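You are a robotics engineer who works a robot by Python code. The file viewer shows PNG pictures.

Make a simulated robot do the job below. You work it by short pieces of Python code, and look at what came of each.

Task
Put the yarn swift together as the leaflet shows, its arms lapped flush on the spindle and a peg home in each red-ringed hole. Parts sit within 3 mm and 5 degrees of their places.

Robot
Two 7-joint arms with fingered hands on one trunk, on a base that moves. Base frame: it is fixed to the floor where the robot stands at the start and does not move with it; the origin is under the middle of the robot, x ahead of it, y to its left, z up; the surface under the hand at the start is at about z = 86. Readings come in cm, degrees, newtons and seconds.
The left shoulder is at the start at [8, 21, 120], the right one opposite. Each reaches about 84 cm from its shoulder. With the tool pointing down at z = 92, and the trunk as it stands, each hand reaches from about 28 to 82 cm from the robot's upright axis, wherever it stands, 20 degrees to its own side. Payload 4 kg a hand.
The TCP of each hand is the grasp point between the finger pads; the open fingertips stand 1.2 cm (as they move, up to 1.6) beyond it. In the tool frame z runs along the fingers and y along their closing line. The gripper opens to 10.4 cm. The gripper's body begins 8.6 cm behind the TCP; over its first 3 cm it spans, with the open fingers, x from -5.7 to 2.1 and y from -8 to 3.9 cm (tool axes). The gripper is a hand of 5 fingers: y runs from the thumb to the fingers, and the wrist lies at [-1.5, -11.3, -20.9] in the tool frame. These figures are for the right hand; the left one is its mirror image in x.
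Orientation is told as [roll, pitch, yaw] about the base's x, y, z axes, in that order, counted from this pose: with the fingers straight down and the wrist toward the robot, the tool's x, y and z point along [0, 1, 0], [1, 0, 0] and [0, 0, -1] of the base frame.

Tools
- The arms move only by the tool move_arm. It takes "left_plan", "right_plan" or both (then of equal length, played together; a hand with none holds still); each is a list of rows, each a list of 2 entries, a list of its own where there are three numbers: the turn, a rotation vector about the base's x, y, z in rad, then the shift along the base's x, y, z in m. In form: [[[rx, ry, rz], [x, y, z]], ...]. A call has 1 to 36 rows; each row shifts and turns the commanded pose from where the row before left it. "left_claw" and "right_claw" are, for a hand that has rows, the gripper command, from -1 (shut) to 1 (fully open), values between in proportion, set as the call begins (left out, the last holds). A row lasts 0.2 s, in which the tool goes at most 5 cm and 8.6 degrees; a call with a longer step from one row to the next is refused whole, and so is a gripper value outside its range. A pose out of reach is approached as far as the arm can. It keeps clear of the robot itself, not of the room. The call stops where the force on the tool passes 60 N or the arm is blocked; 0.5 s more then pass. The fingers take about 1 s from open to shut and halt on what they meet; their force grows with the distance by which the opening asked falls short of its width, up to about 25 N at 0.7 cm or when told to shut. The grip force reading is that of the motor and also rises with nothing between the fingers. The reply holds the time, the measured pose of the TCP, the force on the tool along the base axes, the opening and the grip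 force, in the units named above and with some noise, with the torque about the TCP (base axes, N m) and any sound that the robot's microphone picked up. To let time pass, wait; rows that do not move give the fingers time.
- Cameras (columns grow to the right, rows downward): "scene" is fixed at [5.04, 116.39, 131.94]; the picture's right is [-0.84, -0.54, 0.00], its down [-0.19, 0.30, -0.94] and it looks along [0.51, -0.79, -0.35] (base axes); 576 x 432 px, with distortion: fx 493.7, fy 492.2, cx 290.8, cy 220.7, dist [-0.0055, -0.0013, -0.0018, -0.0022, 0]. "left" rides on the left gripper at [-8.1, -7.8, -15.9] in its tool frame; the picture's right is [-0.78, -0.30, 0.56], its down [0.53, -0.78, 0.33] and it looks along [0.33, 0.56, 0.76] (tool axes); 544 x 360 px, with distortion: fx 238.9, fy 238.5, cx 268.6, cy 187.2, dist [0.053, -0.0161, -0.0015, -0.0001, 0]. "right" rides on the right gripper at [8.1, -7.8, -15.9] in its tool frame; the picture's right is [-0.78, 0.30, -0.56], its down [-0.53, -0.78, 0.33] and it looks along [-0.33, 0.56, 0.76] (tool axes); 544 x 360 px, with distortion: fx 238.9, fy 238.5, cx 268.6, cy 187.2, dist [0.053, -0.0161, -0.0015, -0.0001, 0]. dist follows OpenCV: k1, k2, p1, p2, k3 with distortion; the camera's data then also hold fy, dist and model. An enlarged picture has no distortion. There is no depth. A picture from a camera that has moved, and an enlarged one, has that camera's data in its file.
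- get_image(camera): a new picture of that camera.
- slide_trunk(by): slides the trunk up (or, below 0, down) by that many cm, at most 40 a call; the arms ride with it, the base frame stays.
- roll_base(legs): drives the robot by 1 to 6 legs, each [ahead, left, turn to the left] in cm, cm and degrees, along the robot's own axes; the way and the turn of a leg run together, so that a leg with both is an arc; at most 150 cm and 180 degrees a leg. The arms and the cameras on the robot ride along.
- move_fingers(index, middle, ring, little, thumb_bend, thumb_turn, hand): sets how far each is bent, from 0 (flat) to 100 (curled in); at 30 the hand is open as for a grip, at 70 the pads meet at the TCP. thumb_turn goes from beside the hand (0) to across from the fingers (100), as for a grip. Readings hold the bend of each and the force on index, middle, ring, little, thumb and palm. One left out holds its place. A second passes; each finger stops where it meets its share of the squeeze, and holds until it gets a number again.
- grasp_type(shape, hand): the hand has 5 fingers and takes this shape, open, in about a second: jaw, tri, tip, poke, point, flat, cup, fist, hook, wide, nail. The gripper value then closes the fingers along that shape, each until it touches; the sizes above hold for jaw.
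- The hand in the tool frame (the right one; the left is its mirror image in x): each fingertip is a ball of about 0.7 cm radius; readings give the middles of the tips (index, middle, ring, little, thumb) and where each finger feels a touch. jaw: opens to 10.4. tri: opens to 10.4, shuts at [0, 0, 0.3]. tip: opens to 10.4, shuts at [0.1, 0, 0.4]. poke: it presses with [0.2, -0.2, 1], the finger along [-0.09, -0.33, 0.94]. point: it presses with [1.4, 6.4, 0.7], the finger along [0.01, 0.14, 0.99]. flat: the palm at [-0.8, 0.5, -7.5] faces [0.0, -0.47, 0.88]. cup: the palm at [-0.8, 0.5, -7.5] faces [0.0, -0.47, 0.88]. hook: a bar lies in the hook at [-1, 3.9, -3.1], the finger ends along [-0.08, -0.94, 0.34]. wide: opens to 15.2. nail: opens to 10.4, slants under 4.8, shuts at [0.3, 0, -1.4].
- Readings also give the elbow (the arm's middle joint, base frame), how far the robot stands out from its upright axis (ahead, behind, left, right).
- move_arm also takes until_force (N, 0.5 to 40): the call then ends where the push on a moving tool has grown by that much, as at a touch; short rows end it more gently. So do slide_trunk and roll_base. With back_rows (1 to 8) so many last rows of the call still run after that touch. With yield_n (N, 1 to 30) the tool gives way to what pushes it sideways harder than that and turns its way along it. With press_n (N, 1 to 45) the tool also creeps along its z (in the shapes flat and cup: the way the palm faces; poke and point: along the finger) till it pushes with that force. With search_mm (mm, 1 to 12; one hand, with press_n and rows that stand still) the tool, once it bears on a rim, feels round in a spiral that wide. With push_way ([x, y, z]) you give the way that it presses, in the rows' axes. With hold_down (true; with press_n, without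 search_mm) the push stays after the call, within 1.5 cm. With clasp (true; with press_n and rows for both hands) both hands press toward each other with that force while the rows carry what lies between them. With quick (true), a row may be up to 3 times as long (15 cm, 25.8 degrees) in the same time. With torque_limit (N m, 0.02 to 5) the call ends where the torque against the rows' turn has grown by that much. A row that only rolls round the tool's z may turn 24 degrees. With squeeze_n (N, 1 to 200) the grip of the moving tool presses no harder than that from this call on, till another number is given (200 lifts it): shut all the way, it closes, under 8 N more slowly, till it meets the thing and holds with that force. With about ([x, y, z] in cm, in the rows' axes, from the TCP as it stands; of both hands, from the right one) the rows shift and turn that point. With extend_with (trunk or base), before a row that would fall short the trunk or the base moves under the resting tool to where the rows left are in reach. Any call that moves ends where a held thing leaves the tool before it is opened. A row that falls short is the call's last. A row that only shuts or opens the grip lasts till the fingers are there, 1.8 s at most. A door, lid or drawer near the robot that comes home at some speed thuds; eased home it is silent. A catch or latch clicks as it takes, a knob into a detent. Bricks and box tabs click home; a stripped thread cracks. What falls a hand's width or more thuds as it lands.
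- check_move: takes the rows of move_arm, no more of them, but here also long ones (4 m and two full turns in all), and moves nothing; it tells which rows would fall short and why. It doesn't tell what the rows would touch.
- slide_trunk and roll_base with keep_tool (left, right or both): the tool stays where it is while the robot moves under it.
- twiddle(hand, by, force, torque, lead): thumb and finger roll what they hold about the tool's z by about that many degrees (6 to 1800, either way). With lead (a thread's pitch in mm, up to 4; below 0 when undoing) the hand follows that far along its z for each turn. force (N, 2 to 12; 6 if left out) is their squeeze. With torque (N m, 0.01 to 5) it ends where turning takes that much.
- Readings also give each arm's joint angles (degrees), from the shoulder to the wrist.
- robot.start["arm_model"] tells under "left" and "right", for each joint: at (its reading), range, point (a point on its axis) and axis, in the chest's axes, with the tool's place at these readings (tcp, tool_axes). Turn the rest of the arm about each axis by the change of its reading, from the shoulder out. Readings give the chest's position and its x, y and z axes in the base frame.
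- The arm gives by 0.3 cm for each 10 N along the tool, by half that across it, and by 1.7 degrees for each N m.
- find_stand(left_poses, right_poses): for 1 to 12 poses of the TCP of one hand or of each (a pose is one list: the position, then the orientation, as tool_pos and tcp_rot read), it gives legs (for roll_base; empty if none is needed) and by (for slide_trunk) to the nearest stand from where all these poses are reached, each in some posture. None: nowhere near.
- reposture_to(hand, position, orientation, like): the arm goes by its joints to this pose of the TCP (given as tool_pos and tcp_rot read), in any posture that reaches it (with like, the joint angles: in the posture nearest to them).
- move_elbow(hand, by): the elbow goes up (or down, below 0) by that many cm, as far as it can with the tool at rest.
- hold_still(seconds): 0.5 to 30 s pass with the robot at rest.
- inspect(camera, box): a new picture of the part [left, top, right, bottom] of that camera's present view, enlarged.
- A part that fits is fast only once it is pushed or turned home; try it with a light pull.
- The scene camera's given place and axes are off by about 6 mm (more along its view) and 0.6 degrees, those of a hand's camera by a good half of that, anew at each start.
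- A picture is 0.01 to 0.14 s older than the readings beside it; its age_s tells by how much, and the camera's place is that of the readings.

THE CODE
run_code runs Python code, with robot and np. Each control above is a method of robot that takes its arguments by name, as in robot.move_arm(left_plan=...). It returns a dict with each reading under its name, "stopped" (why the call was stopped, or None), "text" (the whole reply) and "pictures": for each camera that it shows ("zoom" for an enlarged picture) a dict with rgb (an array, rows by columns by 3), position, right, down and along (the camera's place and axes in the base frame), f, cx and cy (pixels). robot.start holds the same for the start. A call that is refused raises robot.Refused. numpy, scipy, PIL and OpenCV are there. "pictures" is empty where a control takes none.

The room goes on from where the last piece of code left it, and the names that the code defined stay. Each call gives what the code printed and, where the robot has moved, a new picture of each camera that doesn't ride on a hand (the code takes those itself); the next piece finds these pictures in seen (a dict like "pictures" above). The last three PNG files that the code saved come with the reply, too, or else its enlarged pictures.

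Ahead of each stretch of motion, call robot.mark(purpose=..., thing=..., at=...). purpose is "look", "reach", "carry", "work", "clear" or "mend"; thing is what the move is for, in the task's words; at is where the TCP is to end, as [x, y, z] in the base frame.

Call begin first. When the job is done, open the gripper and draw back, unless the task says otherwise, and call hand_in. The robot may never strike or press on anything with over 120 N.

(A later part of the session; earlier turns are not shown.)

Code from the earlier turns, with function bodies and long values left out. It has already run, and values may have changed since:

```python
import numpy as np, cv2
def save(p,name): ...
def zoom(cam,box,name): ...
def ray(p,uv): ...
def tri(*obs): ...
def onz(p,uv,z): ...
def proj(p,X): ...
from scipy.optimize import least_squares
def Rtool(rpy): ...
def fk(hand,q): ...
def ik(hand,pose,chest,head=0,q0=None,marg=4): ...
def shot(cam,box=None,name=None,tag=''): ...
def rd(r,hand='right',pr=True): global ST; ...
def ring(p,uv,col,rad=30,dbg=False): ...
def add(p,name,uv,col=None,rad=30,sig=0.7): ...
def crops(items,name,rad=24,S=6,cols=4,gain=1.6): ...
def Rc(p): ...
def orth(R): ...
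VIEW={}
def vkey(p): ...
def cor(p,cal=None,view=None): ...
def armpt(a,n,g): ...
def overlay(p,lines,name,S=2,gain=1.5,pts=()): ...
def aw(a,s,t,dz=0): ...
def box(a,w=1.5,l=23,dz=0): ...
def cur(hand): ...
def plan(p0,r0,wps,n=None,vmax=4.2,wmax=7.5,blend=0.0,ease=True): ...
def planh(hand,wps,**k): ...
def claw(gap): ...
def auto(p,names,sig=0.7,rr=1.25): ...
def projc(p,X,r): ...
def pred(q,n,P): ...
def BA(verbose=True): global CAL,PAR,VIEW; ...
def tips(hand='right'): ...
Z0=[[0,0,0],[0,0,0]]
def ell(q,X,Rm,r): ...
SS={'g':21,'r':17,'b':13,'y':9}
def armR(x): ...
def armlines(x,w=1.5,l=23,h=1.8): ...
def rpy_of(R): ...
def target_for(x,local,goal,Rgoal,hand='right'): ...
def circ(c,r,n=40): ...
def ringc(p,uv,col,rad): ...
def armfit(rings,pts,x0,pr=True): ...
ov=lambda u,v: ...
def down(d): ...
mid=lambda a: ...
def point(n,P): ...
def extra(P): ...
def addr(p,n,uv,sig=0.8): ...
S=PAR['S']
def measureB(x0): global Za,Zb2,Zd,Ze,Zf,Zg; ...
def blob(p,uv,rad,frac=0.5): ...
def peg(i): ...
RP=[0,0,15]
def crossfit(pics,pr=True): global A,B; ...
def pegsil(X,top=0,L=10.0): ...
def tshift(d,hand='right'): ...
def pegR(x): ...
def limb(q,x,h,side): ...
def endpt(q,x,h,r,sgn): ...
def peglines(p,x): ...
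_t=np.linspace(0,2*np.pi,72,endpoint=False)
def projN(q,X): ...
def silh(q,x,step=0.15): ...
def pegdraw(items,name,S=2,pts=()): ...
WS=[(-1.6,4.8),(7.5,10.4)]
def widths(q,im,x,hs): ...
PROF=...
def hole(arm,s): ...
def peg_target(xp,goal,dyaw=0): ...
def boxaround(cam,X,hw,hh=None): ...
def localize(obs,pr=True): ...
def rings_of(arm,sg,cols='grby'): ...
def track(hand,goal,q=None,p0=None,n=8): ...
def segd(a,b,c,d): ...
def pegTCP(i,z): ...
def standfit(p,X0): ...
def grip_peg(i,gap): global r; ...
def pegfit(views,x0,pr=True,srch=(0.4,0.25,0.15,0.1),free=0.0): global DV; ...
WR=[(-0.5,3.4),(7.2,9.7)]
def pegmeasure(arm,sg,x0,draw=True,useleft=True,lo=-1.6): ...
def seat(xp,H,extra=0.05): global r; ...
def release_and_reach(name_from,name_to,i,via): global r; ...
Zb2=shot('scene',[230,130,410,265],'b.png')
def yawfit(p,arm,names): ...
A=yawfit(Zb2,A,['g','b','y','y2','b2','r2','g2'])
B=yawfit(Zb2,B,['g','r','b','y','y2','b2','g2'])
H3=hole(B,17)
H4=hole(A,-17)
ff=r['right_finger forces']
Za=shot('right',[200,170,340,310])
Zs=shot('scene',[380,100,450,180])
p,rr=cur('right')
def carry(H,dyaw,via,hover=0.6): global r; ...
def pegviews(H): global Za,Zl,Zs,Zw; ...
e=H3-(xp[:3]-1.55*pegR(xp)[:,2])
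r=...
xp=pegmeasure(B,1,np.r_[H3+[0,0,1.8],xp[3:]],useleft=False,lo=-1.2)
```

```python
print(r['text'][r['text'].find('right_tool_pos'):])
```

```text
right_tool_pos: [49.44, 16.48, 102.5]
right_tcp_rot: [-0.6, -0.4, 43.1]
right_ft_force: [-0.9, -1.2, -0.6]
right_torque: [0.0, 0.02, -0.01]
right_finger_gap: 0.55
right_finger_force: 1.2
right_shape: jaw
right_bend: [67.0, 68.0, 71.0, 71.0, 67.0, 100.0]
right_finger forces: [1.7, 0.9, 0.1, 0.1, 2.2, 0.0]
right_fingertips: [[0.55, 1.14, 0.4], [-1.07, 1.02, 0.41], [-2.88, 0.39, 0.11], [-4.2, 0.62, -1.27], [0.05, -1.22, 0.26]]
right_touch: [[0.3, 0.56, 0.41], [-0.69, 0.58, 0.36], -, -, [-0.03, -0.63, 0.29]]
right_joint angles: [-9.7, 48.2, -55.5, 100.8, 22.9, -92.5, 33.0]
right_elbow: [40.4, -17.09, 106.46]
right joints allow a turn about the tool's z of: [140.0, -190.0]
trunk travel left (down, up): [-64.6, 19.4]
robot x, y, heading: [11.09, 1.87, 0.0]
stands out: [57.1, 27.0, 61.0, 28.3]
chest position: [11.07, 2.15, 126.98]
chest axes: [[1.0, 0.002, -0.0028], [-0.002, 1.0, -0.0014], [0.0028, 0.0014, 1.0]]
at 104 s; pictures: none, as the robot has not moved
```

```python
robot.mark(purpose='mend',thing='third peg',at=[49.3,16.1,102.4])
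r=rd(robot.move_fingers(hand='right',index=68,middle=69,thumb_bend=68));print(r['right_bend'],r['right_fingertips'],r.get('right_touch'))
xp=pegmeasure(B,1,np.r_[xp[:3],xp[3:]],useleft=False,lo=-1.2)
```

```text
t 104.7 stop None
right pos [49.43, 16.46, 102.49] rot [-0.6, -0.4, 43.1] F [0.0, 0.2, 0.3] T [0.0, 0.02, 0.02] gap 0.73 grip 6.8 ff [4.5, 3.4, 0.0, 0.0, 6.5, 0.0] q [-9.6, 48.2, -55.6, 100.8, 22.9, -92.5, 33.0] elb [40.4, -17.09, 106.46]
[67.0, 70.0, 71.0, 71.0, 70.0, 100.0] [[0.5, 0.96, 0.44], [-1.12, 0.78, 0.34], [-2.88, 0.39, 0.11], [-4.2, 0.62, -1.27], [0.17, -1.21, 0.41]] [[0.2, 0.65, 0.46], [-0.78, 0.55, 0.38], None, None, [-0.03, -0.59, 0.4]]
skip right b 8.4
skip right y 3.9
view right [ 0.07  0.07 -0.04 -0.02  0.02 -0.02] res [-0.8  0.6  1.1 -0.4]
peg shoulder [49.97 16.36 95.77] lean [-0.9 -2.3] tip [50.03 16.34 94.22] d [0. 0. 0.] sd [0.01 0.01 0.01 0.1  0.08] n [108, 48] bad 8
tip - hole [ 0.43 -0.    0.41] shoulder - hole [0.37 0.02 1.96]
at 105 s; pictures: scene, a.png
```

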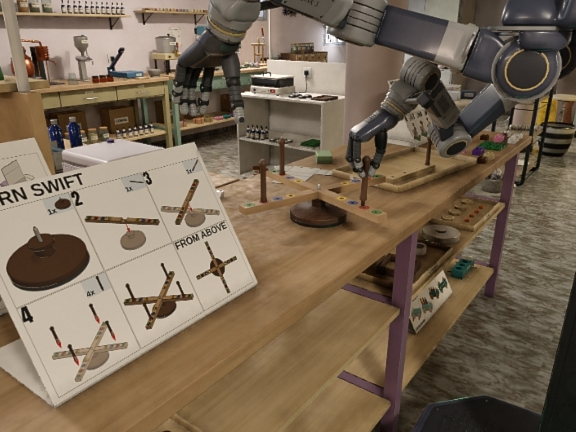

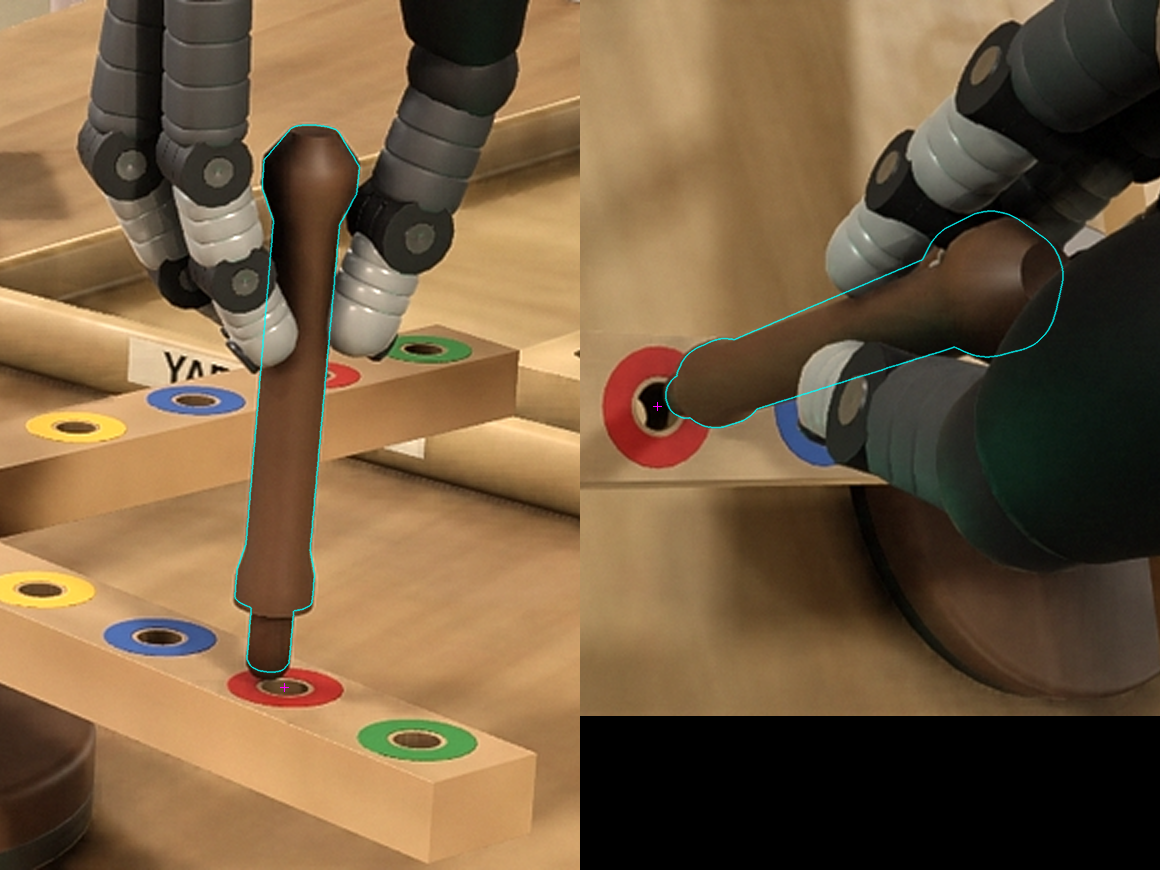

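```python
PROF[7:,0]+=0.08;PROF[6,0]+=0.08
_h=np.unique(np.r_[PROF[:,0],np.arange(-1.5,10.3,0.1)])
SURF=np.array([[[np.interp(h,PROF[:,0],PROF[:,1])*np.cos(t),np.interp(h,PROF[:,0],PROF[:,1])*np.sin(t),h] for t in _t] for h in _h])
xp=pegfit([(Zs,[(-1.6,4.8),(8.5,10.4)]),(Za,WR)],np.r_[xp[:3]-[0,0,.12],xp[3:]],srch=(0.15,0.1))
pegdraw([(Zs,xp),(Za,xp)],'b.png',pts=[H3])
e=H3-(xp[:3]-1.55*pegR(xp)[:,2]);print(e.round(2))
dz=max(0,-e[2]-0.15)
r=rd(robot.move_arm(right_plan=[[[0,0,0],[e[0]*.6/100,e[1]*.6/100,0]],[[0,0,0],[e[0]*.4/100,e[1]*.4/100,-dz/100]]]))
xp=pegmeasure(B,1,np.r_[xp[:3]+[e[0],e[1],-dz],xp[3:]],useleft=False,lo=-1.2)
```

```text
peg shoulder [49.96 16.38 95.66] lean [-0.2 -2. ] tip [50.01 16.37 94.11] d [0. 0. 0.] sd [0.01 0.01 0.01 0.1  0.08] n [120, 44] bad 3
[-0.42 -0.03 -0.3 ]
t 105.4 stop None
right pos [49.05, 16.47, 102.54] rot [-0.6, -0.4, 43.1] F [0.0, 0.2, -0.6] T [-0.02, -0.01, -0.01] gap 0.73 grip 6.9 ff [4.5, 3.3, 0.0, 0.0, 6.4, 0.0] q [-9.7, 47.7, -55.9, 101.4, 22.4, -92.8, 33.4] elb [40.45, -16.95, 105.93]
skip right r 2.2
skip right b 5.4
skip right y 14.4
view right [-0.05  0.07 -0.03 -0.02 -0.02 -0.  ] res [-0.2  0.2]
peg shoulder [49.61 16.35 95.61] lean [-1.  -2.5] tip [49.68 16.32 94.06] d [0. 0. 0.] sd [0.01 0.01 0.01 0.1  0.08] n [112, 45] bad 4
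tip - hole [ 0.08 -0.01  0.25] shoulder - hole [0.02 0.01 1.8 ]
at 105 s; pictures: scene, b.png, a.png
```

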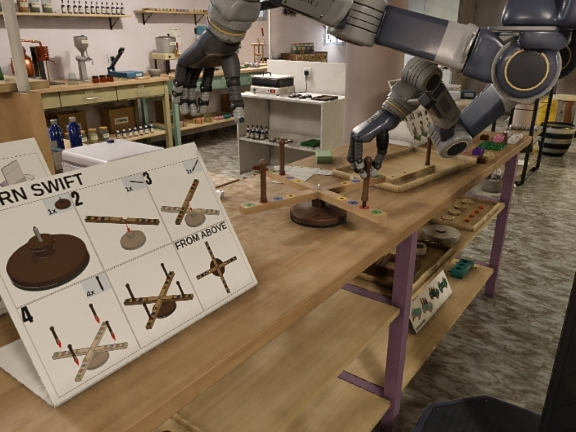

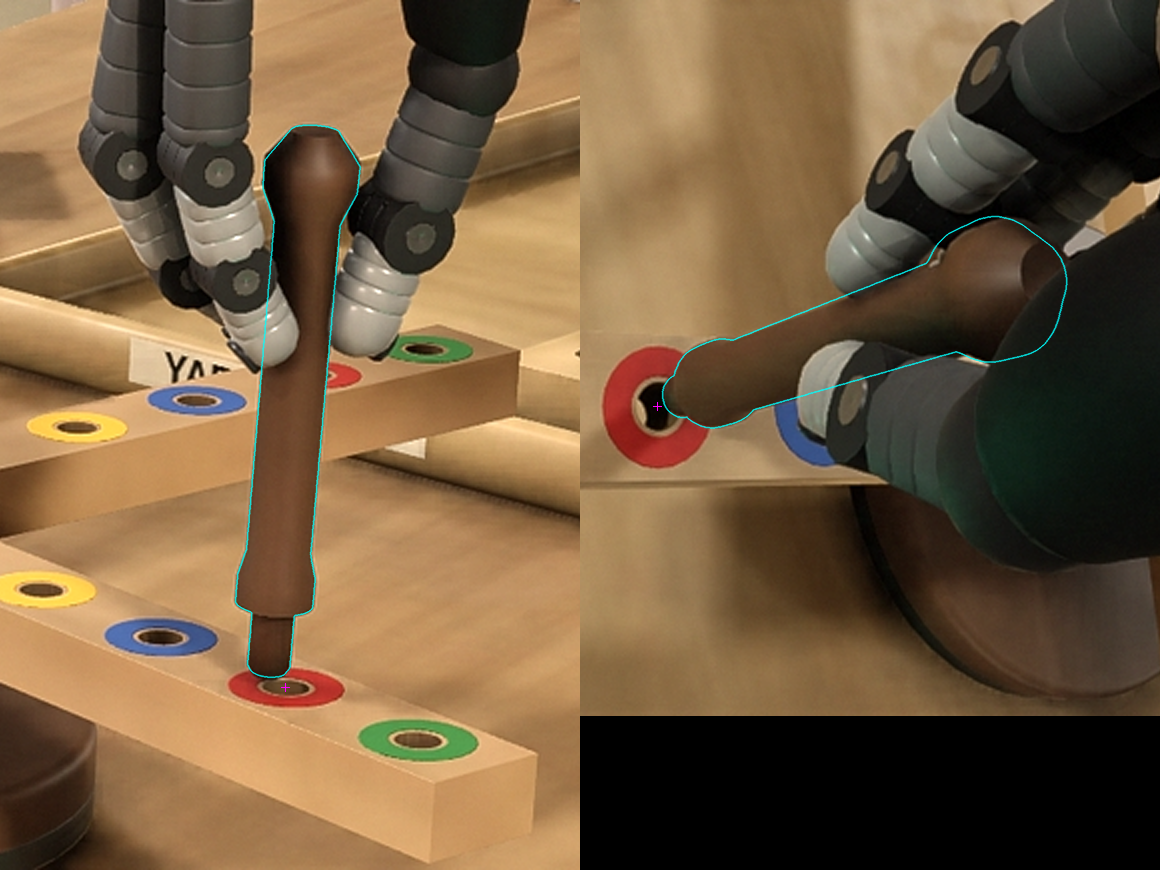

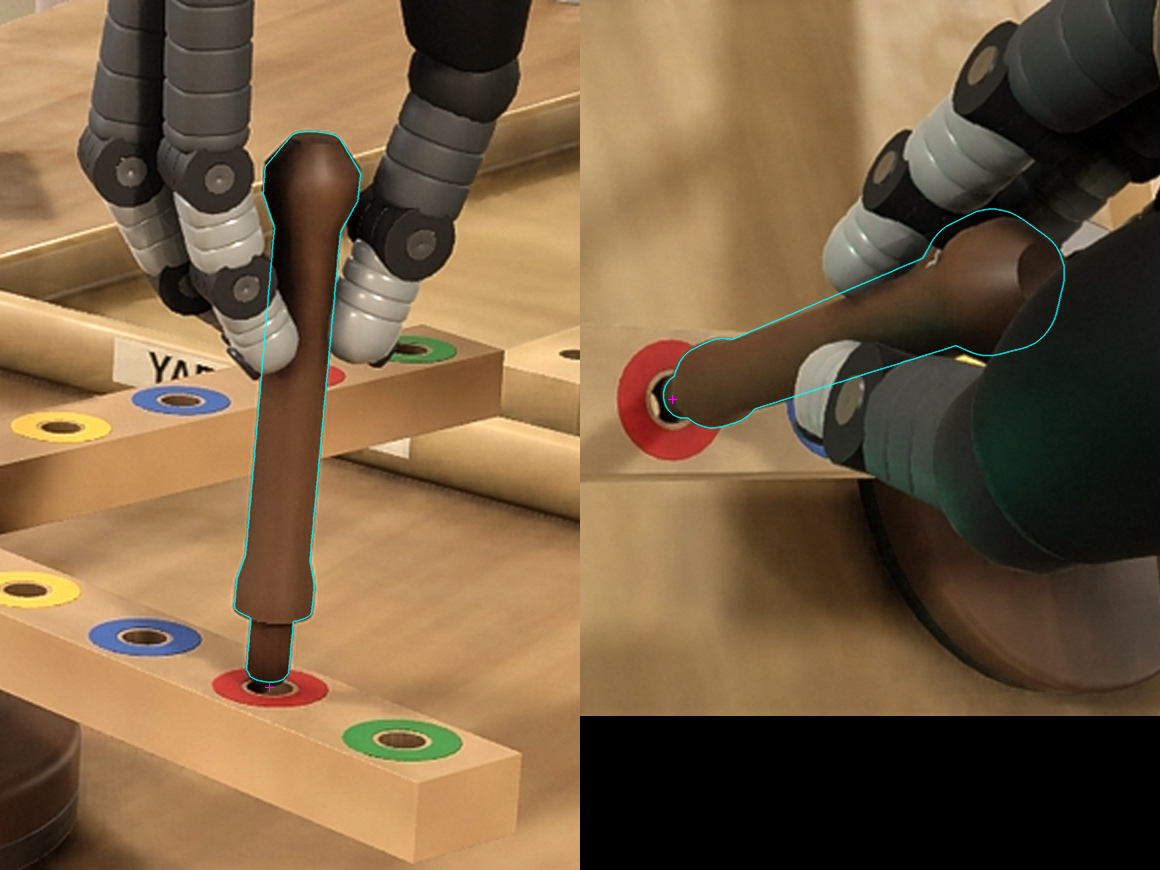

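```python
robot.mark(purpose='work',thing='third peg',at=[49.3,16.4,100.7])
r=rd(robot.move_arm(right_plan=[[[0,0,0],[-0.0007,0.0001,-0.0012]],down(.25),down(.3)],until_force=2.5))
xp=pegmeasure(B,1,np.r_[xp[:3]-[0.05,0,.65],xp[3:]],useleft=False,lo=-0.7)
```

```text
t 106.4 stop None
right pos [48.82, 16.45, 101.76] rot [-0.7, -0.4, 43.1] F [-0.1, 0.5, -0.7] T [0.01, 0.01, 0.01] gap 0.73 grip 7.5 ff [4.3, 3.4, 0.0, 0.1, 6.4, 0.0] q [-9.4, 46.6, -56.6, 101.5, 21.5, -92.0, 33.4] elb [39.88, -17.32, 105.54]
skip right b 7.1
skip right y 2.9
view right [ 0.05  0.08 -0.03 -0.02  0.01 -0.01] res [-0.5  0.3  0.7 -0.1]
peg shoulder [49.51 16.28 94.88] lean [-1.1 -3. ] tip [49.59 16.25 93.33] d [0. 0. 0.] sd [0.01 0.01 0.01 0.11 0.08] n [113, 46] bad 6
tip - hole [-0.   -0.09 -0.48] shoulder - hole [-0.08 -0.06  1.07]
at 106 s; pictures: scene, a.png
```

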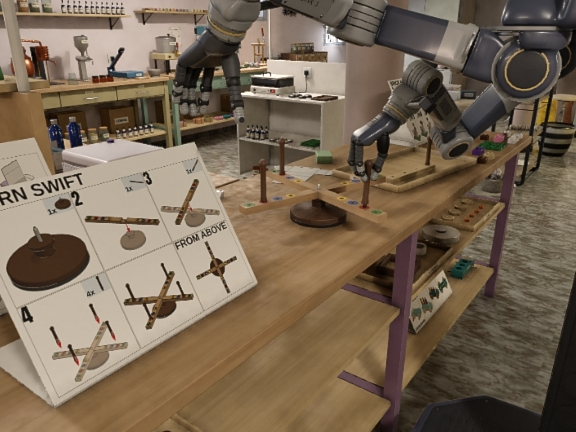

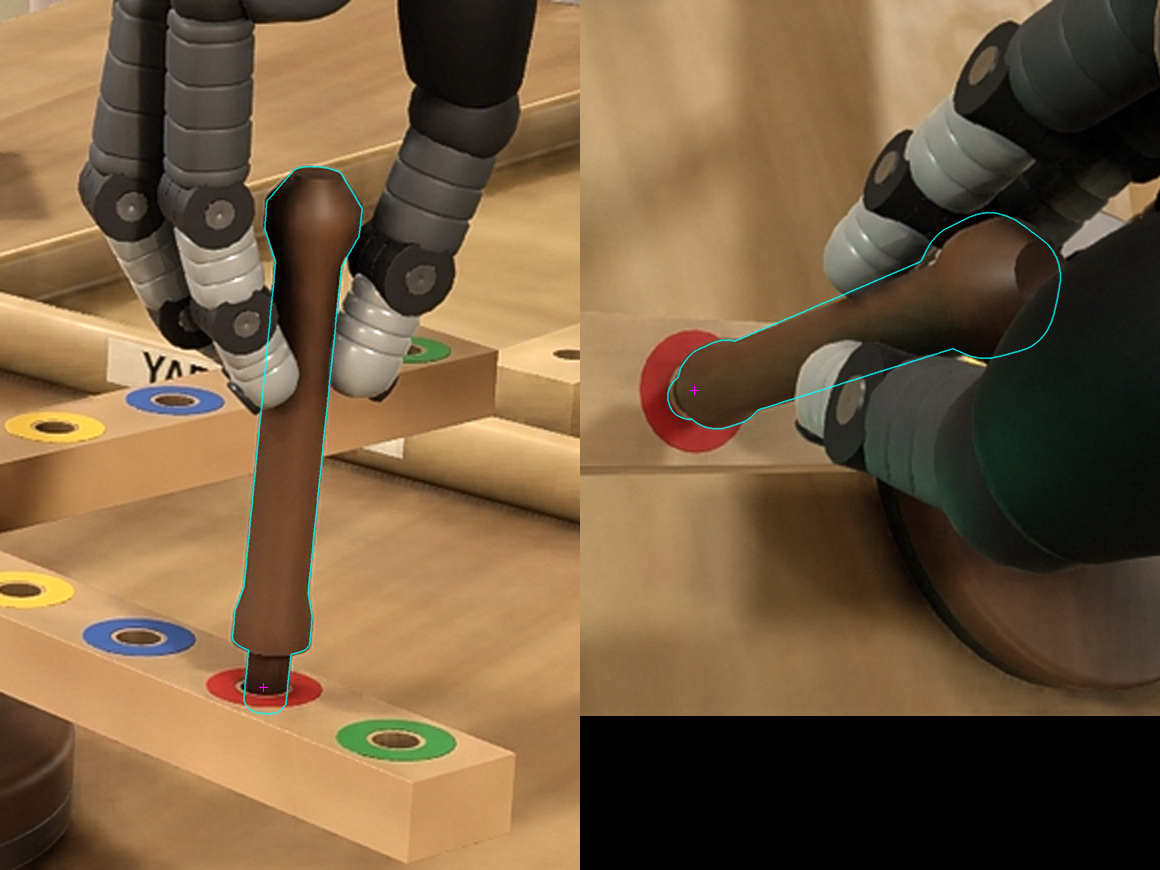

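```python
seat(xp,H3,0.03)
xp=pegmeasure(B,1,np.r_[H3+[0,0,0.05],0,0],lo=0.05,useleft=False)
```

```text
[ 0.44 -0.08 -1.07] [2.9 1.4 0. ]
t 108.3 stop None
right pos [49.48, 16.32, 100.69] rot [2.3, 1.1, 43.0] F [0.2, -1.2, 0.6] T [-0.01, 0.0, 0.0] gap 0.73 grip 7.0 ff [4.4, 3.4, 0.0, 0.0, 6.4, 0.0] q [-8.2, 45.3, -55.1, 99.5, 24.1, -89.7, 31.7] elb [39.36, -17.83, 105.03]
skip right b 17.0
skip right y 14.2
view right [ 0.05  0.22 -0.04 -0.06  0.01 -0.02] res [0.1 0.3 0.  0.4]
peg shoulder [49.67 16.28 93.9 ] lean [-0.7  0.4] tip [49.66 16.26 92.35] d [0. 0. 0.] sd [0.01 0.01 0.01 0.13 0.09] n [97, 35] bad 8
tip - hole [ 0.06 -0.07 -1.46] shoulder - hole [ 0.07 -0.06  0.09]
at 108 s; pictures: scene, a.png
```

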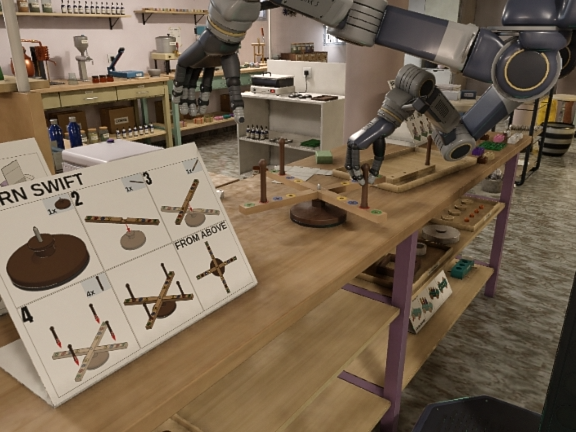

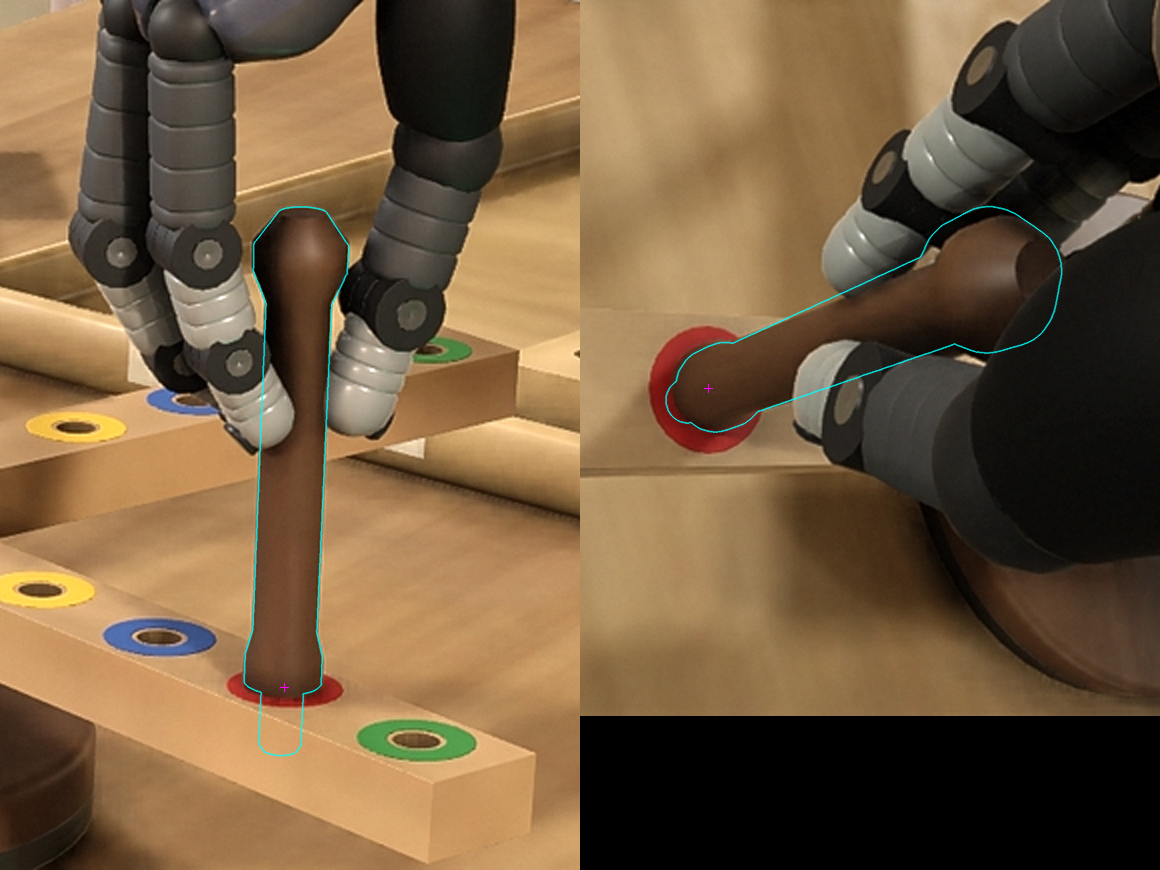

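```python
OFF=np.array([-0.05,0.15,0])
Z,xs,o=release_and_reach('third peg','fourth peg',4,[([53.5,-25,107],RP)])
pegdraw([(Z,xs)],'a.png',pts=tips());Zb2=shot('scene',[230,130,410,265],'b.png')
A=yawfit(Zb2,A,['g','b','y','y2','b2','r2','g2']);B=yawfit(Zb2,B,['g','b','y','y2','b2','g2'])
H4=hole(A,-17);print(H4,r['right_fingertips'],r['right_bend'])
```

```text
t 109.8 stop None
right pos [49.49, 16.32, 100.68] rot [2.3, 1.1, 43.0] F [-0.2, -0.2, -0.6] T [0.01, 0.02, -0.03] gap 3.99 grip 0.1 ff [0.1, 0.0, 0.0, 0.0, 0.0, 0.1] q [-8.1, 45.3, -55.1, 99.5, 24.1, -89.7, 31.7] elb [39.36, -17.83, 105.03]
22 every row is in reach
right fingertips at the last pose, as 
t 115.2 stop None
right pos [55.91, -50.22, 94.9] rot [0.0, 0.0, 14.9] F [-0.9, -0.4, 0.0] T [-0.01, 0.0, 0.03] gap 4.03 grip 0.1 ff [0.0, 0.0, 0.0, 0.0, 0.1, 0.0] q [77.6, 44.9, -40.6, 74.1, 57.2, -84.0, -47.9] elb [21.9, -38.87, 104.73]
standing peg [ 56.15 -50.27] model [ 56.17 -50.3 ] n 101 bad 1
peg in tool [-0.11  0.22  6.57]
yaw,tilt,z [-2.142e+01  5.000e-02  9.386e+01] n 6 rms 0.28
yaw,tilt,z [68.28 -0.16 93.86] n 5 rms 0.14
[59.18386374 -5.76445981 93.84555986] [[0.66, 2.72, 0.42], [-1.1, 2.73, 0.35], [-2.77, 2.83, -0.03], [-4.31, 2.91, -1.21], [-0.05, -2.81, 0.26]] [55.0, 55.0, 55.0, 55.0, 55.0, 100.0]
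at 115 s; pictures: scene, a.png, b.png
```

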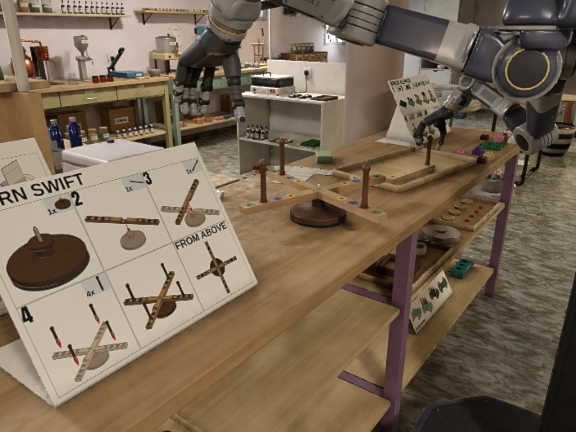

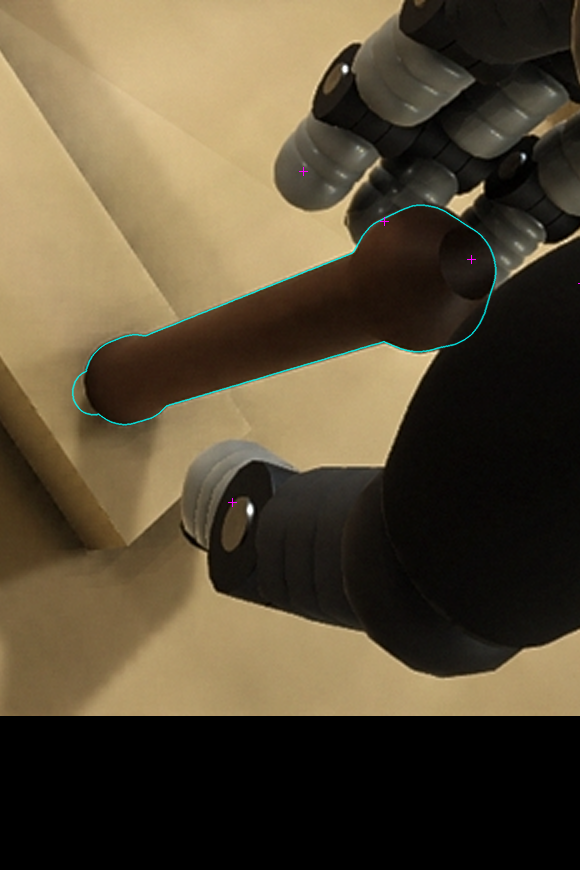

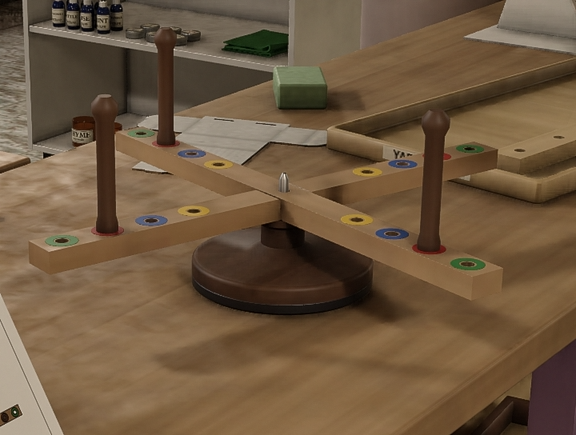

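```python
r=rd(robot.move_fingers(hand='right',index=67,middle=68,thumb_bend=69));print(r['right_bend'],r['right_fingertips'],r.get('right_touch'))
ff=r['right_finger forces']
Za=shot('right',[200,170,340,310]);Zs=shot('scene',[390,110,460,190])
xp=pegfit([(Zs,[(0.05,4.8),(7.5,10.4)]),(Za,[(0.05,3.4),(7.2,9.7)])],xs,free=0.1);pegdraw([(Zs,xp),(Za,np.r_[xp[:3]+DV,xp[3:]])],'b.png')
assert ff[4]>2 and ff[0]>0.5 and np.abs(xp[3:]).max()<3.5
robot.mark(purpose='carry',thing='fourth peg',at=[float(H4[0]),float(H4[1]),100.5])
r=rd(robot.move_arm(right_plan=[down(-.4),down(-.7),down(-1.0),down(-1.4),down(-1.4),down(-1.0)]));print(r['right_fingertips'],r.get('right_touch'))
Za=shot('right',[200,170,340,310]);Zs=shot('scene',[390,95,460,175])
p,rr=cur('right')
xp=pegfit([(Zs,WS),(Za,[(-1.6,3.4),(7.2,9.7)])],np.r_[p+Rtool(rr)@[-0.1,0.15,6.6],xp[3:]],free=0.1,srch=(0.5,0.3,0.15,0.1));pegdraw([(Zs,xp),(Za,np.r_[xp[:3]+DV,xp[3:]])],'a.png')
print(Rtool(rr).T@(xp[:3]+DV-p),Rtool(rr).T@pegR(xp)[:,2])
```

```text
t 116.5 stop None
right pos [55.91, -50.22, 94.89] rot [0.0, 0.0, 14.9] F [0.3, 0.4, -0.1] T [0.03, -0.01, 0.0] gap 0.76 grip 5.5 ff [2.8, 2.0, 0.0, 0.0, 4.5, 0.0] q [77.5, 44.9, -40.6, 74.1, 57.2, -84.0, -47.9] elb [21.91, -38.87, 104.74]
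[68.0, 69.0, 55.0, 55.0, 68.0, 100.0] [[0.66, 0.93, 0.36], [-1.17, 0.89, 0.45], [-2.77, 2.83, -0.03], [-4.31, 2.91, -1.21], [0.11, -1.21, 0.32]] [[0.3, 0.61, 0.41], [-0.76, 0.67, 0.36], None, None, [0.04, -0.67, 0.33]]
peg shoulder [ 56.3  -50.22  88.3 ] lean [ 1.1 -1. ] tip [ 56.32 -50.19  86.75] d [-0.05 -0.03  0.13] sd [0.03 0.1  0.02 0.13 0.08] n [112, 50] bad 5
t 118.2 stop None
right pos [56.09, -50.4, 100.93] rot [0.0, 0.0, 14.9] F [0.2, 0.0, -0.3] T [0.02, -0.01, -0.02] gap 0.94 grip 4.9 ff [1.7, 3.8, 0.0, 0.0, 4.8, 0.0] q [76.1, 50.8, -37.8, 76.7, 59.3, -90.3, -42.5] elb [22.92, -41.11, 106.87]
[[0.44, 1.28, 0.28], [-0.96, 0.99, 0.36], [-2.77, 2.83, -0.03], [-4.31, 2.91, -1.21], [-0.18, -1.2, 0.35]] [[0.16, 0.73, 0.42], [-0.71, 0.61, 0.37], None, None, [-0.2, -0.59, 0.38]]
peg shoulder [ 56.62 -50.2   94.08] lean [ 1.8 -2.1] tip [ 56.68 -50.15  92.53] d [-0.02  0.03  0.13] sd [0.03 0.09 0.02 0.12 0.07] n [134, 61] bad 6
[0.08994119 0.5558909  6.72420006] [-0.02163078 -0.04309174 -0.99883693]
at 118 s; pictures: scene, b.png, a.png
```

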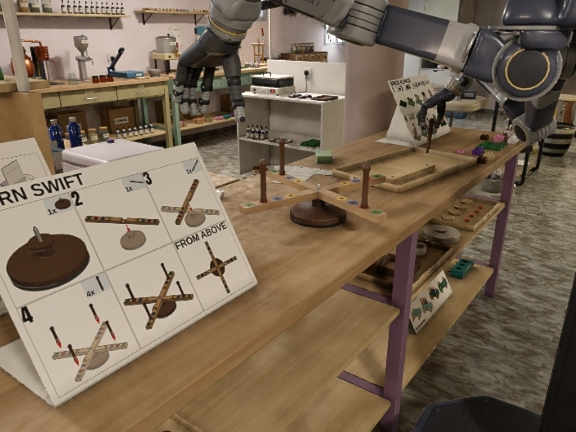

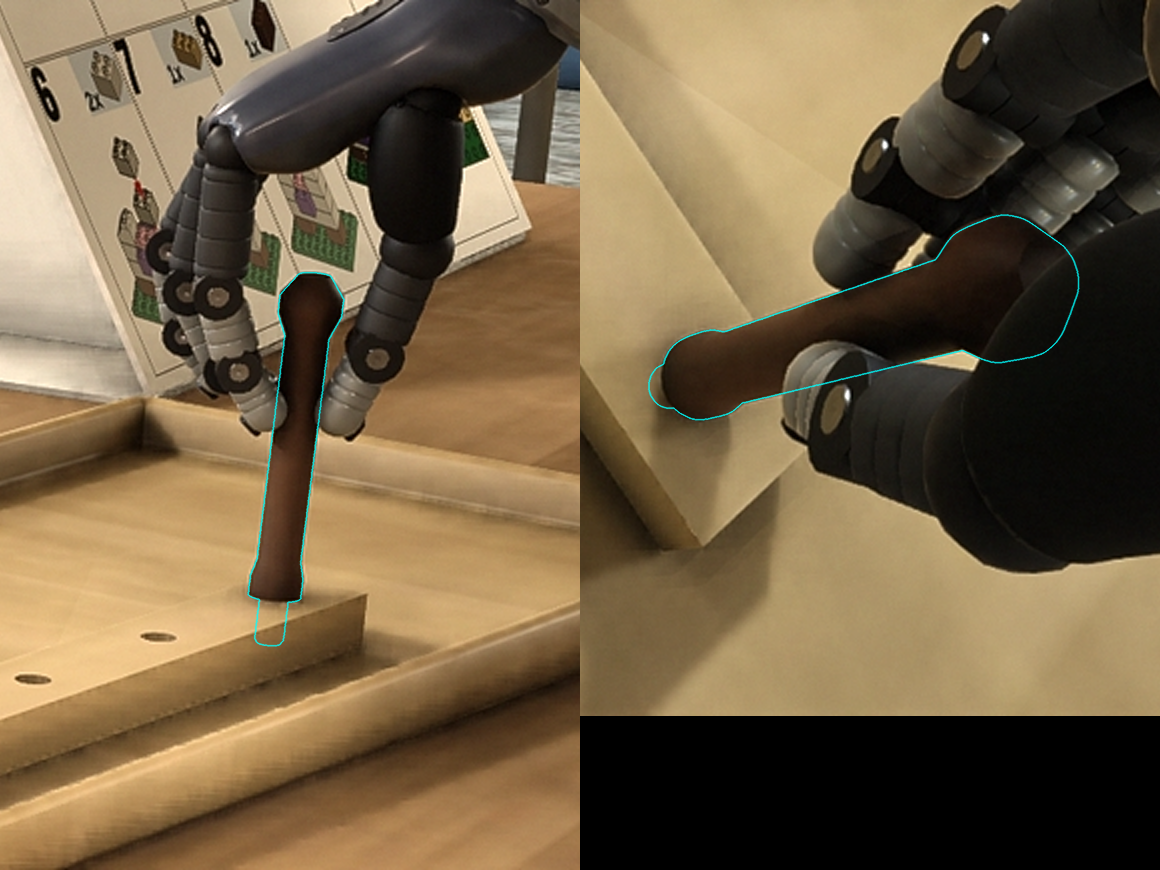

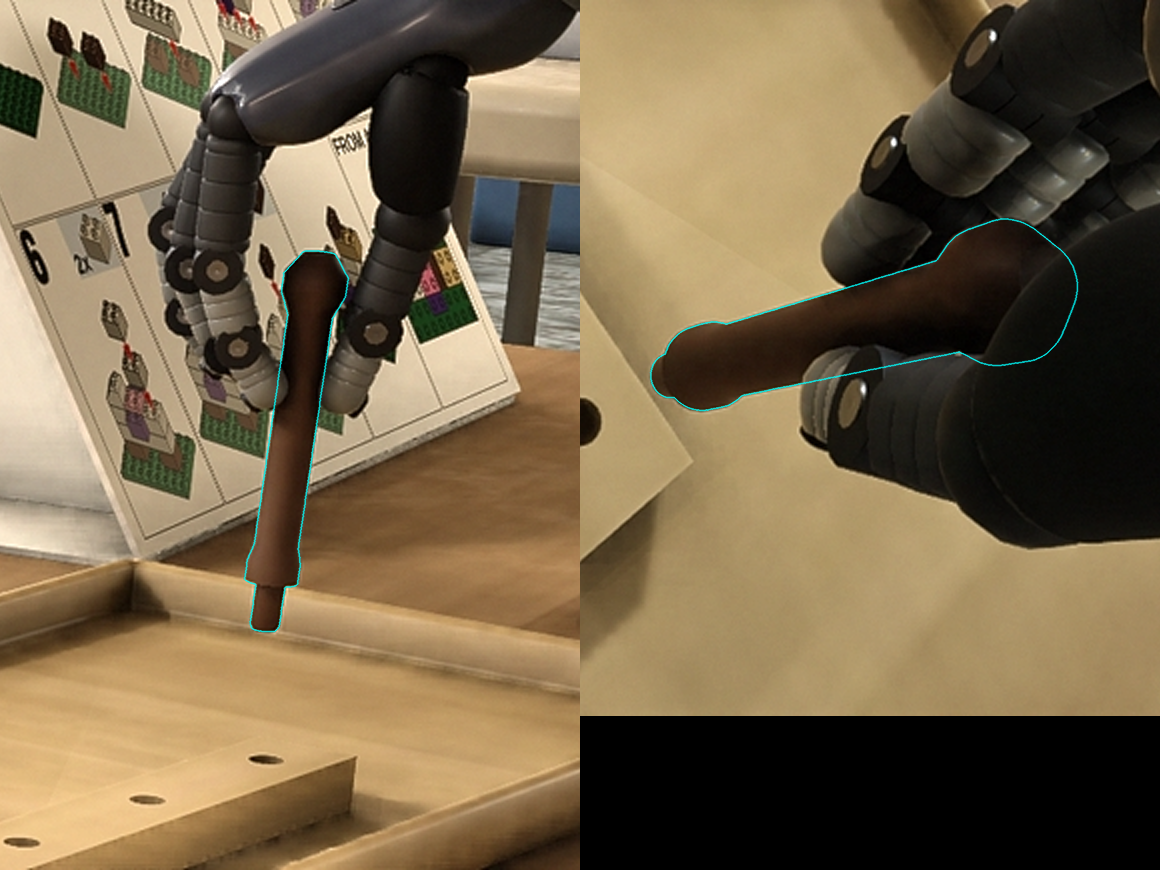

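```python
p,rr=cur('right');INH=np.r_[Rtool(rr).T@(xp[:3]+DV-p)];INA=Rtool(rr).T@pegR(xp)[:,2]
xq=np.r_[xp[:3]+DV,xp[3:]]
pt,rt=peg_target(xq,H4+[0,0,0.6],3)
rp=plan(p,rr,[(p+[0.3,4,4.2],rr),([pt[0],pt[1]-2,105.0],rt),(pt,rt)],vmax=4.0,blend=2.0)
a,b=rp[-1];rp[-1]=[[x*.7 for x in a],[x*.7 for x in b]];rp.append([[x*.3 for x in a],[x*.3 for x in b]])
c=robot.check_move(right_plan=rp)['text'];print(pt,rt,len(rp),c[:200]);assert c.startswith('every row')
r=rd(robot.move_arm(right_plan=rp));print(r['right_fingertips'],r.get('right_touch'))
def measure4():
    global Zs,Za,Zw
    pegviews(H4)
    qw=cor(Zw);vis=[(Zw,X,c) for X,c in rings_of(A,-1) if 25<proj(qw,X)[0]<520 and 25<proj(qw,X)[1]<335]
    localize(vis)
    p,rr=cur('right');ax=Rtool(rr)@INA
    x0=np.r_[p+Rtool(rr)@INH,-np.degrees(ax[1]),np.degrees(ax[0])];print('by hand',x0.round(2))
    x=pegfit([(Zs,[(4.2,4.9),(7.5,10.5)]),(Za,WR)],x0)
    pegdraw([(Zs,x),(Za,x)],'a.png',pts=[H4]);print('tip - hole',(x[:3]-1.55*pegR(x)[:,2]-H4).round(2),'shoulder - hole',(x[:3]-H4).round(2));return x
xp=measure4();save(Zw,'b.png')
```

```text
[ 58.91399698  -5.79299778 102.73783901] [-1.24060147  2.46973981 17.87325669] 15 every row is in reach
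right fingertips at the last pose, as now bent (base frame): [[59.8, -4.8, 102.3], [60.1, -6.3, 102.3], [62.3, -7.4, 102.7], [62.9, -8.7, 103.9], [57.7, -6.2, 102.4]]
t 122.3 stop None
right pos [58.54, -5.67, 102.68] rot [-1.3, 2.4, 18.0] F [0.3, 0.2, 0.1] T [0.0, 0.01, -0.01] gap 0.93 grip 5.5 ff [1.4, 3.7, 0.1, 0.1, 4.8, 0.0] q [28.2, 46.9, -59.2, 109.6, 28.9, -96.8, 29.5] elb [36.79, -30.36, 105.88]
[[0.43, 1.08, 0.27], [-0.96, 0.99, 0.36], [-2.77, 2.83, -0.03], [-4.31, 2.91, -1.21], [-0.18, -1.2, 0.35]] [[0.22, 0.68, 0.41], [-0.67, 0.59, 0.31], None, None, [-0.2, -0.59, 0.41]]
skip right r 2.1
view right [-0.03  0.1  -0.01 -0.03 -0.01 -0.01] res [ 0.1 -0.1 -0.1  0.4 -0.1  0. ]
by hand [ 5.882e+01 -5.640e+00  9.594e+01 -3.000e-02 -8.000e-02]
peg shoulder [58.95 -6.14 95.99] lean [-2.3  0.7] tip [58.93 -6.2  94.44] d [0. 0. 0.] sd [0.02 0.01 0.01 0.15 0.13] n [58, 51] bad 2
tip - hole [-0.26 -0.44  0.59] shoulder - hole [-0.24 -0.38  2.14]
at 122 s; pictures: scene, a.png, b.png
```

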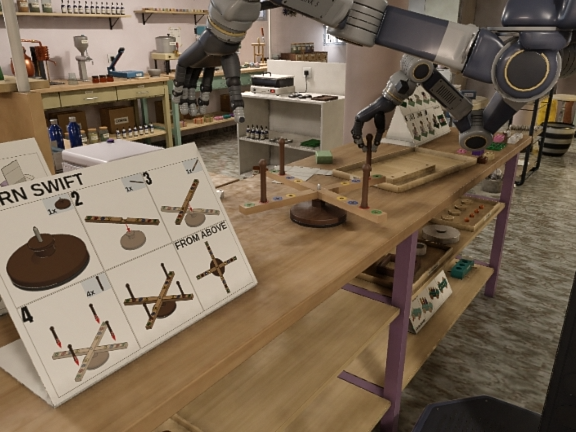

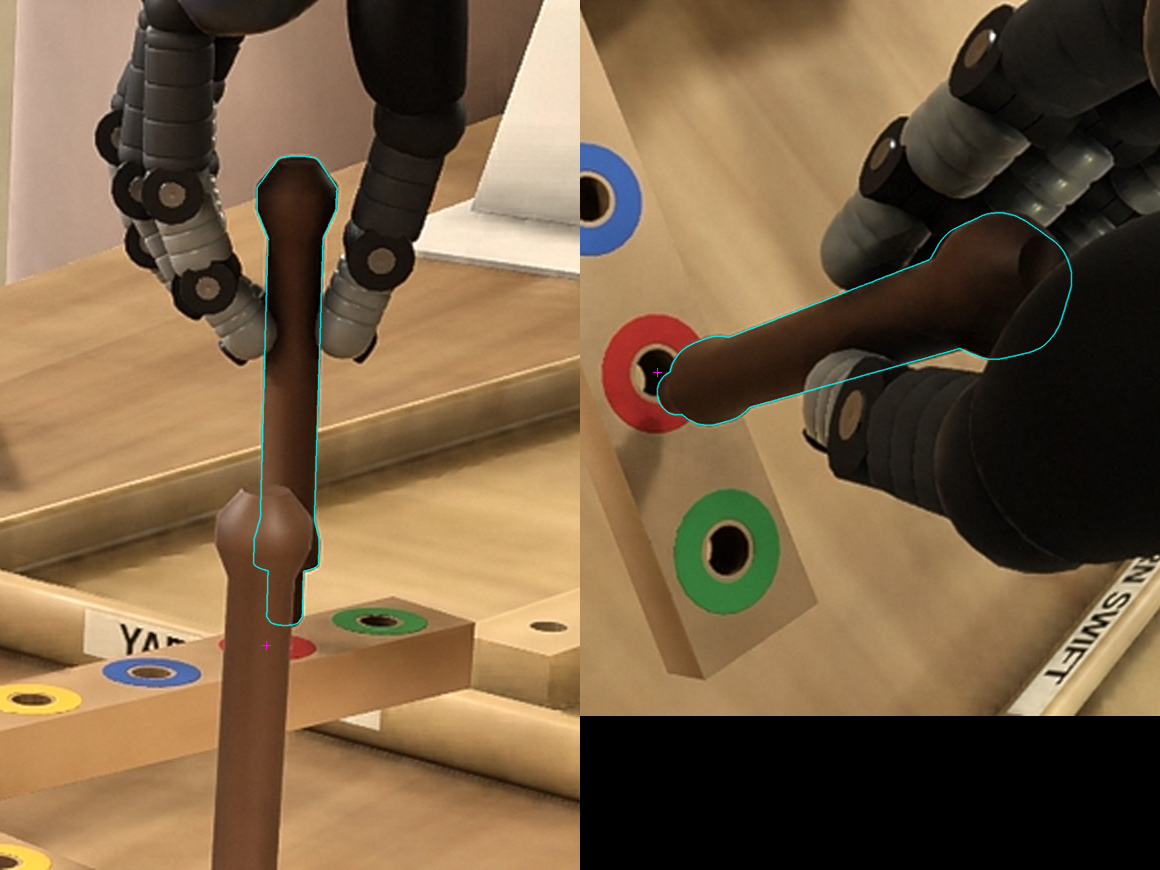

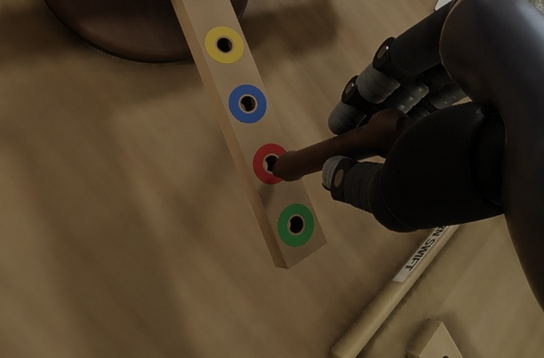

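```python
def measure4(x0,lo=3.0):
    global Zs,Za,Zw
    pegviews(H4)
    localize([(Zs,X,c) for X,c in rings_of(A,-1,'gby')],False)
    qw=cor(Zw);vis=[(Zw,X,c) for X,c in rings_of(A,-1) if 25<proj(qw,X)[0]<520 and 25<proj(qw,X)[1]<335]
    localize(vis)
    x=pegfit([(Zs,[(lo,4.9),(7.5,10.5)]),(Za,WR)],x0)
    pegdraw([(Zs,x),(Za,x)],'a.png',pts=[H4]);print('tip - hole',(x[:3]-1.55*pegR(x)[:,2]-H4).round(2),'shoulder - hole',(x[:3]-H4).round(2));return x
e=H4-(xp[:3]-1.55*pegR(xp)[:,2]);dz=-e[2]-0.2
r=rd(robot.move_arm(right_plan=[[[0,0,0],[e[0]*.6/100,e[1]*.6/100,-dz*.4/100]],[[0,0,0],[e[0]*.35/100,e[1]*.35/100,-dz*.6/100]]]))
xp=measure4(np.r_[xp[:3]+[e[0],e[1],-dz],xp[3:]])
```

```text
t 123.2 stop None
right pos [58.89, -5.37, 102.36] rot [-1.3, 2.4, 18.0] F [0.2, 0.6, -1.2] T [0.02, 0.01, 0.0] gap 0.93 grip 5.0 ff [1.5, 3.6, 0.0, 0.1, 4.7, 0.0] q [27.5, 46.8, -59.4, 108.7, 28.4, -96.1, 29.7] elb [36.86, -30.16, 105.68]
skip right r 2.1
view right [ 0.    0.1   0.01 -0.02 -0.   -0.02] res [ 0.3 -0.3 -0.1  0.5 -0.2  0.3]
peg shoulder [59.19 -5.79 95.7 ] lean [-2.7  0.6] tip [59.18 -5.86 94.15] d [0. 0. 0.] sd [0.01 0.01 0.01 0.14 0.12] n [77, 46] bad 2
tip - hole [-0.01 -0.1   0.3 ] shoulder - hole [ 0.01 -0.03  1.85]
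at 123 s; pictures: scene, a.png
```

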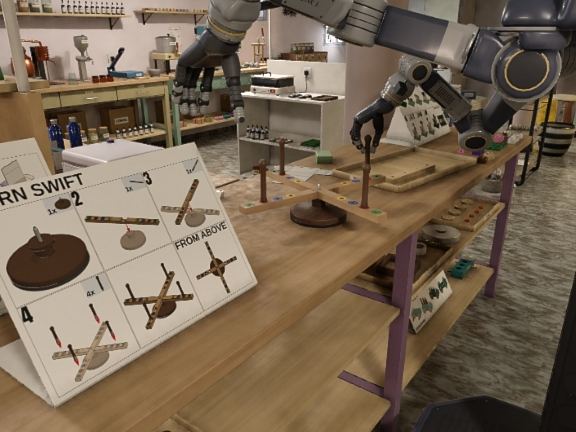

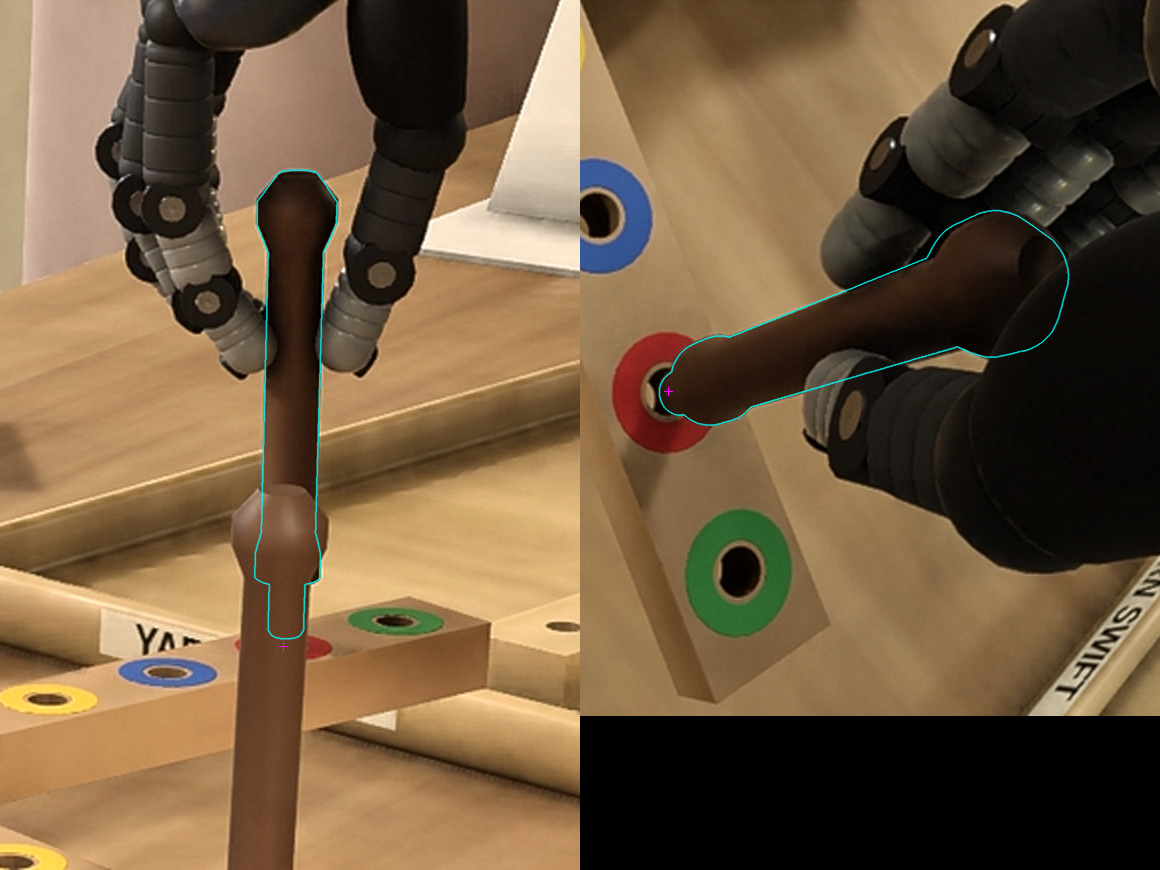

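```python
robot.mark(purpose='work',thing='fourth peg',at=[58.9,-5.6,100.5])
r=rd(robot.move_arm(right_plan=[[[0,0,0],[0.0001,0.0008,-0.0015]],down(.27),down(.3)],until_force=2.5))
xp=measure4(np.r_[xp[:3]+[0,.08,-.72],xp[3:]],3.7)
print({k:v.round(2) for k,v in VIEW.items() if k[0]=='scene'})
```

```text
t 124.3 stop None
right pos [59.02, -5.13, 101.5] rot [-1.3, 2.4, 18.0] F [0.1, -0.9, -0.3] T [-0.01, 0.02, -0.01] gap 0.93 grip 5.4 ff [1.5, 3.9, 0.0, 0.0, 4.7, 0.0] q [27.9, 45.5, -60.4, 108.4, 27.2, -94.9, 29.4] elb [36.14, -30.42, 105.26]
view right [ 0.07  0.08 -0.   -0.02  0.02 -0.02] res [-0.2 -0.   1.1 -0.1 -0.3  0.4 -0.3 -0. ]
peg shoulder [59.23 -5.7  94.83] lean [-2.4  0.9] tip [59.21 -5.77 93.28] d [0. 0. 0.] sd [0.02 0.02 0.01 0.16 0.15] n [67, 42] bad 2
tip - hole [ 0.02 -0.   -0.56] shoulder - hole [0.05 0.06 0.99]
{('scene', np.float64(5.04), np.float64(116.39), np.float64(131.94)): array([ 0.  , -0.01,  0.  ,  0.  , -0.01,  0.  ])}
at 124 s; pictures: scene, a.png
```

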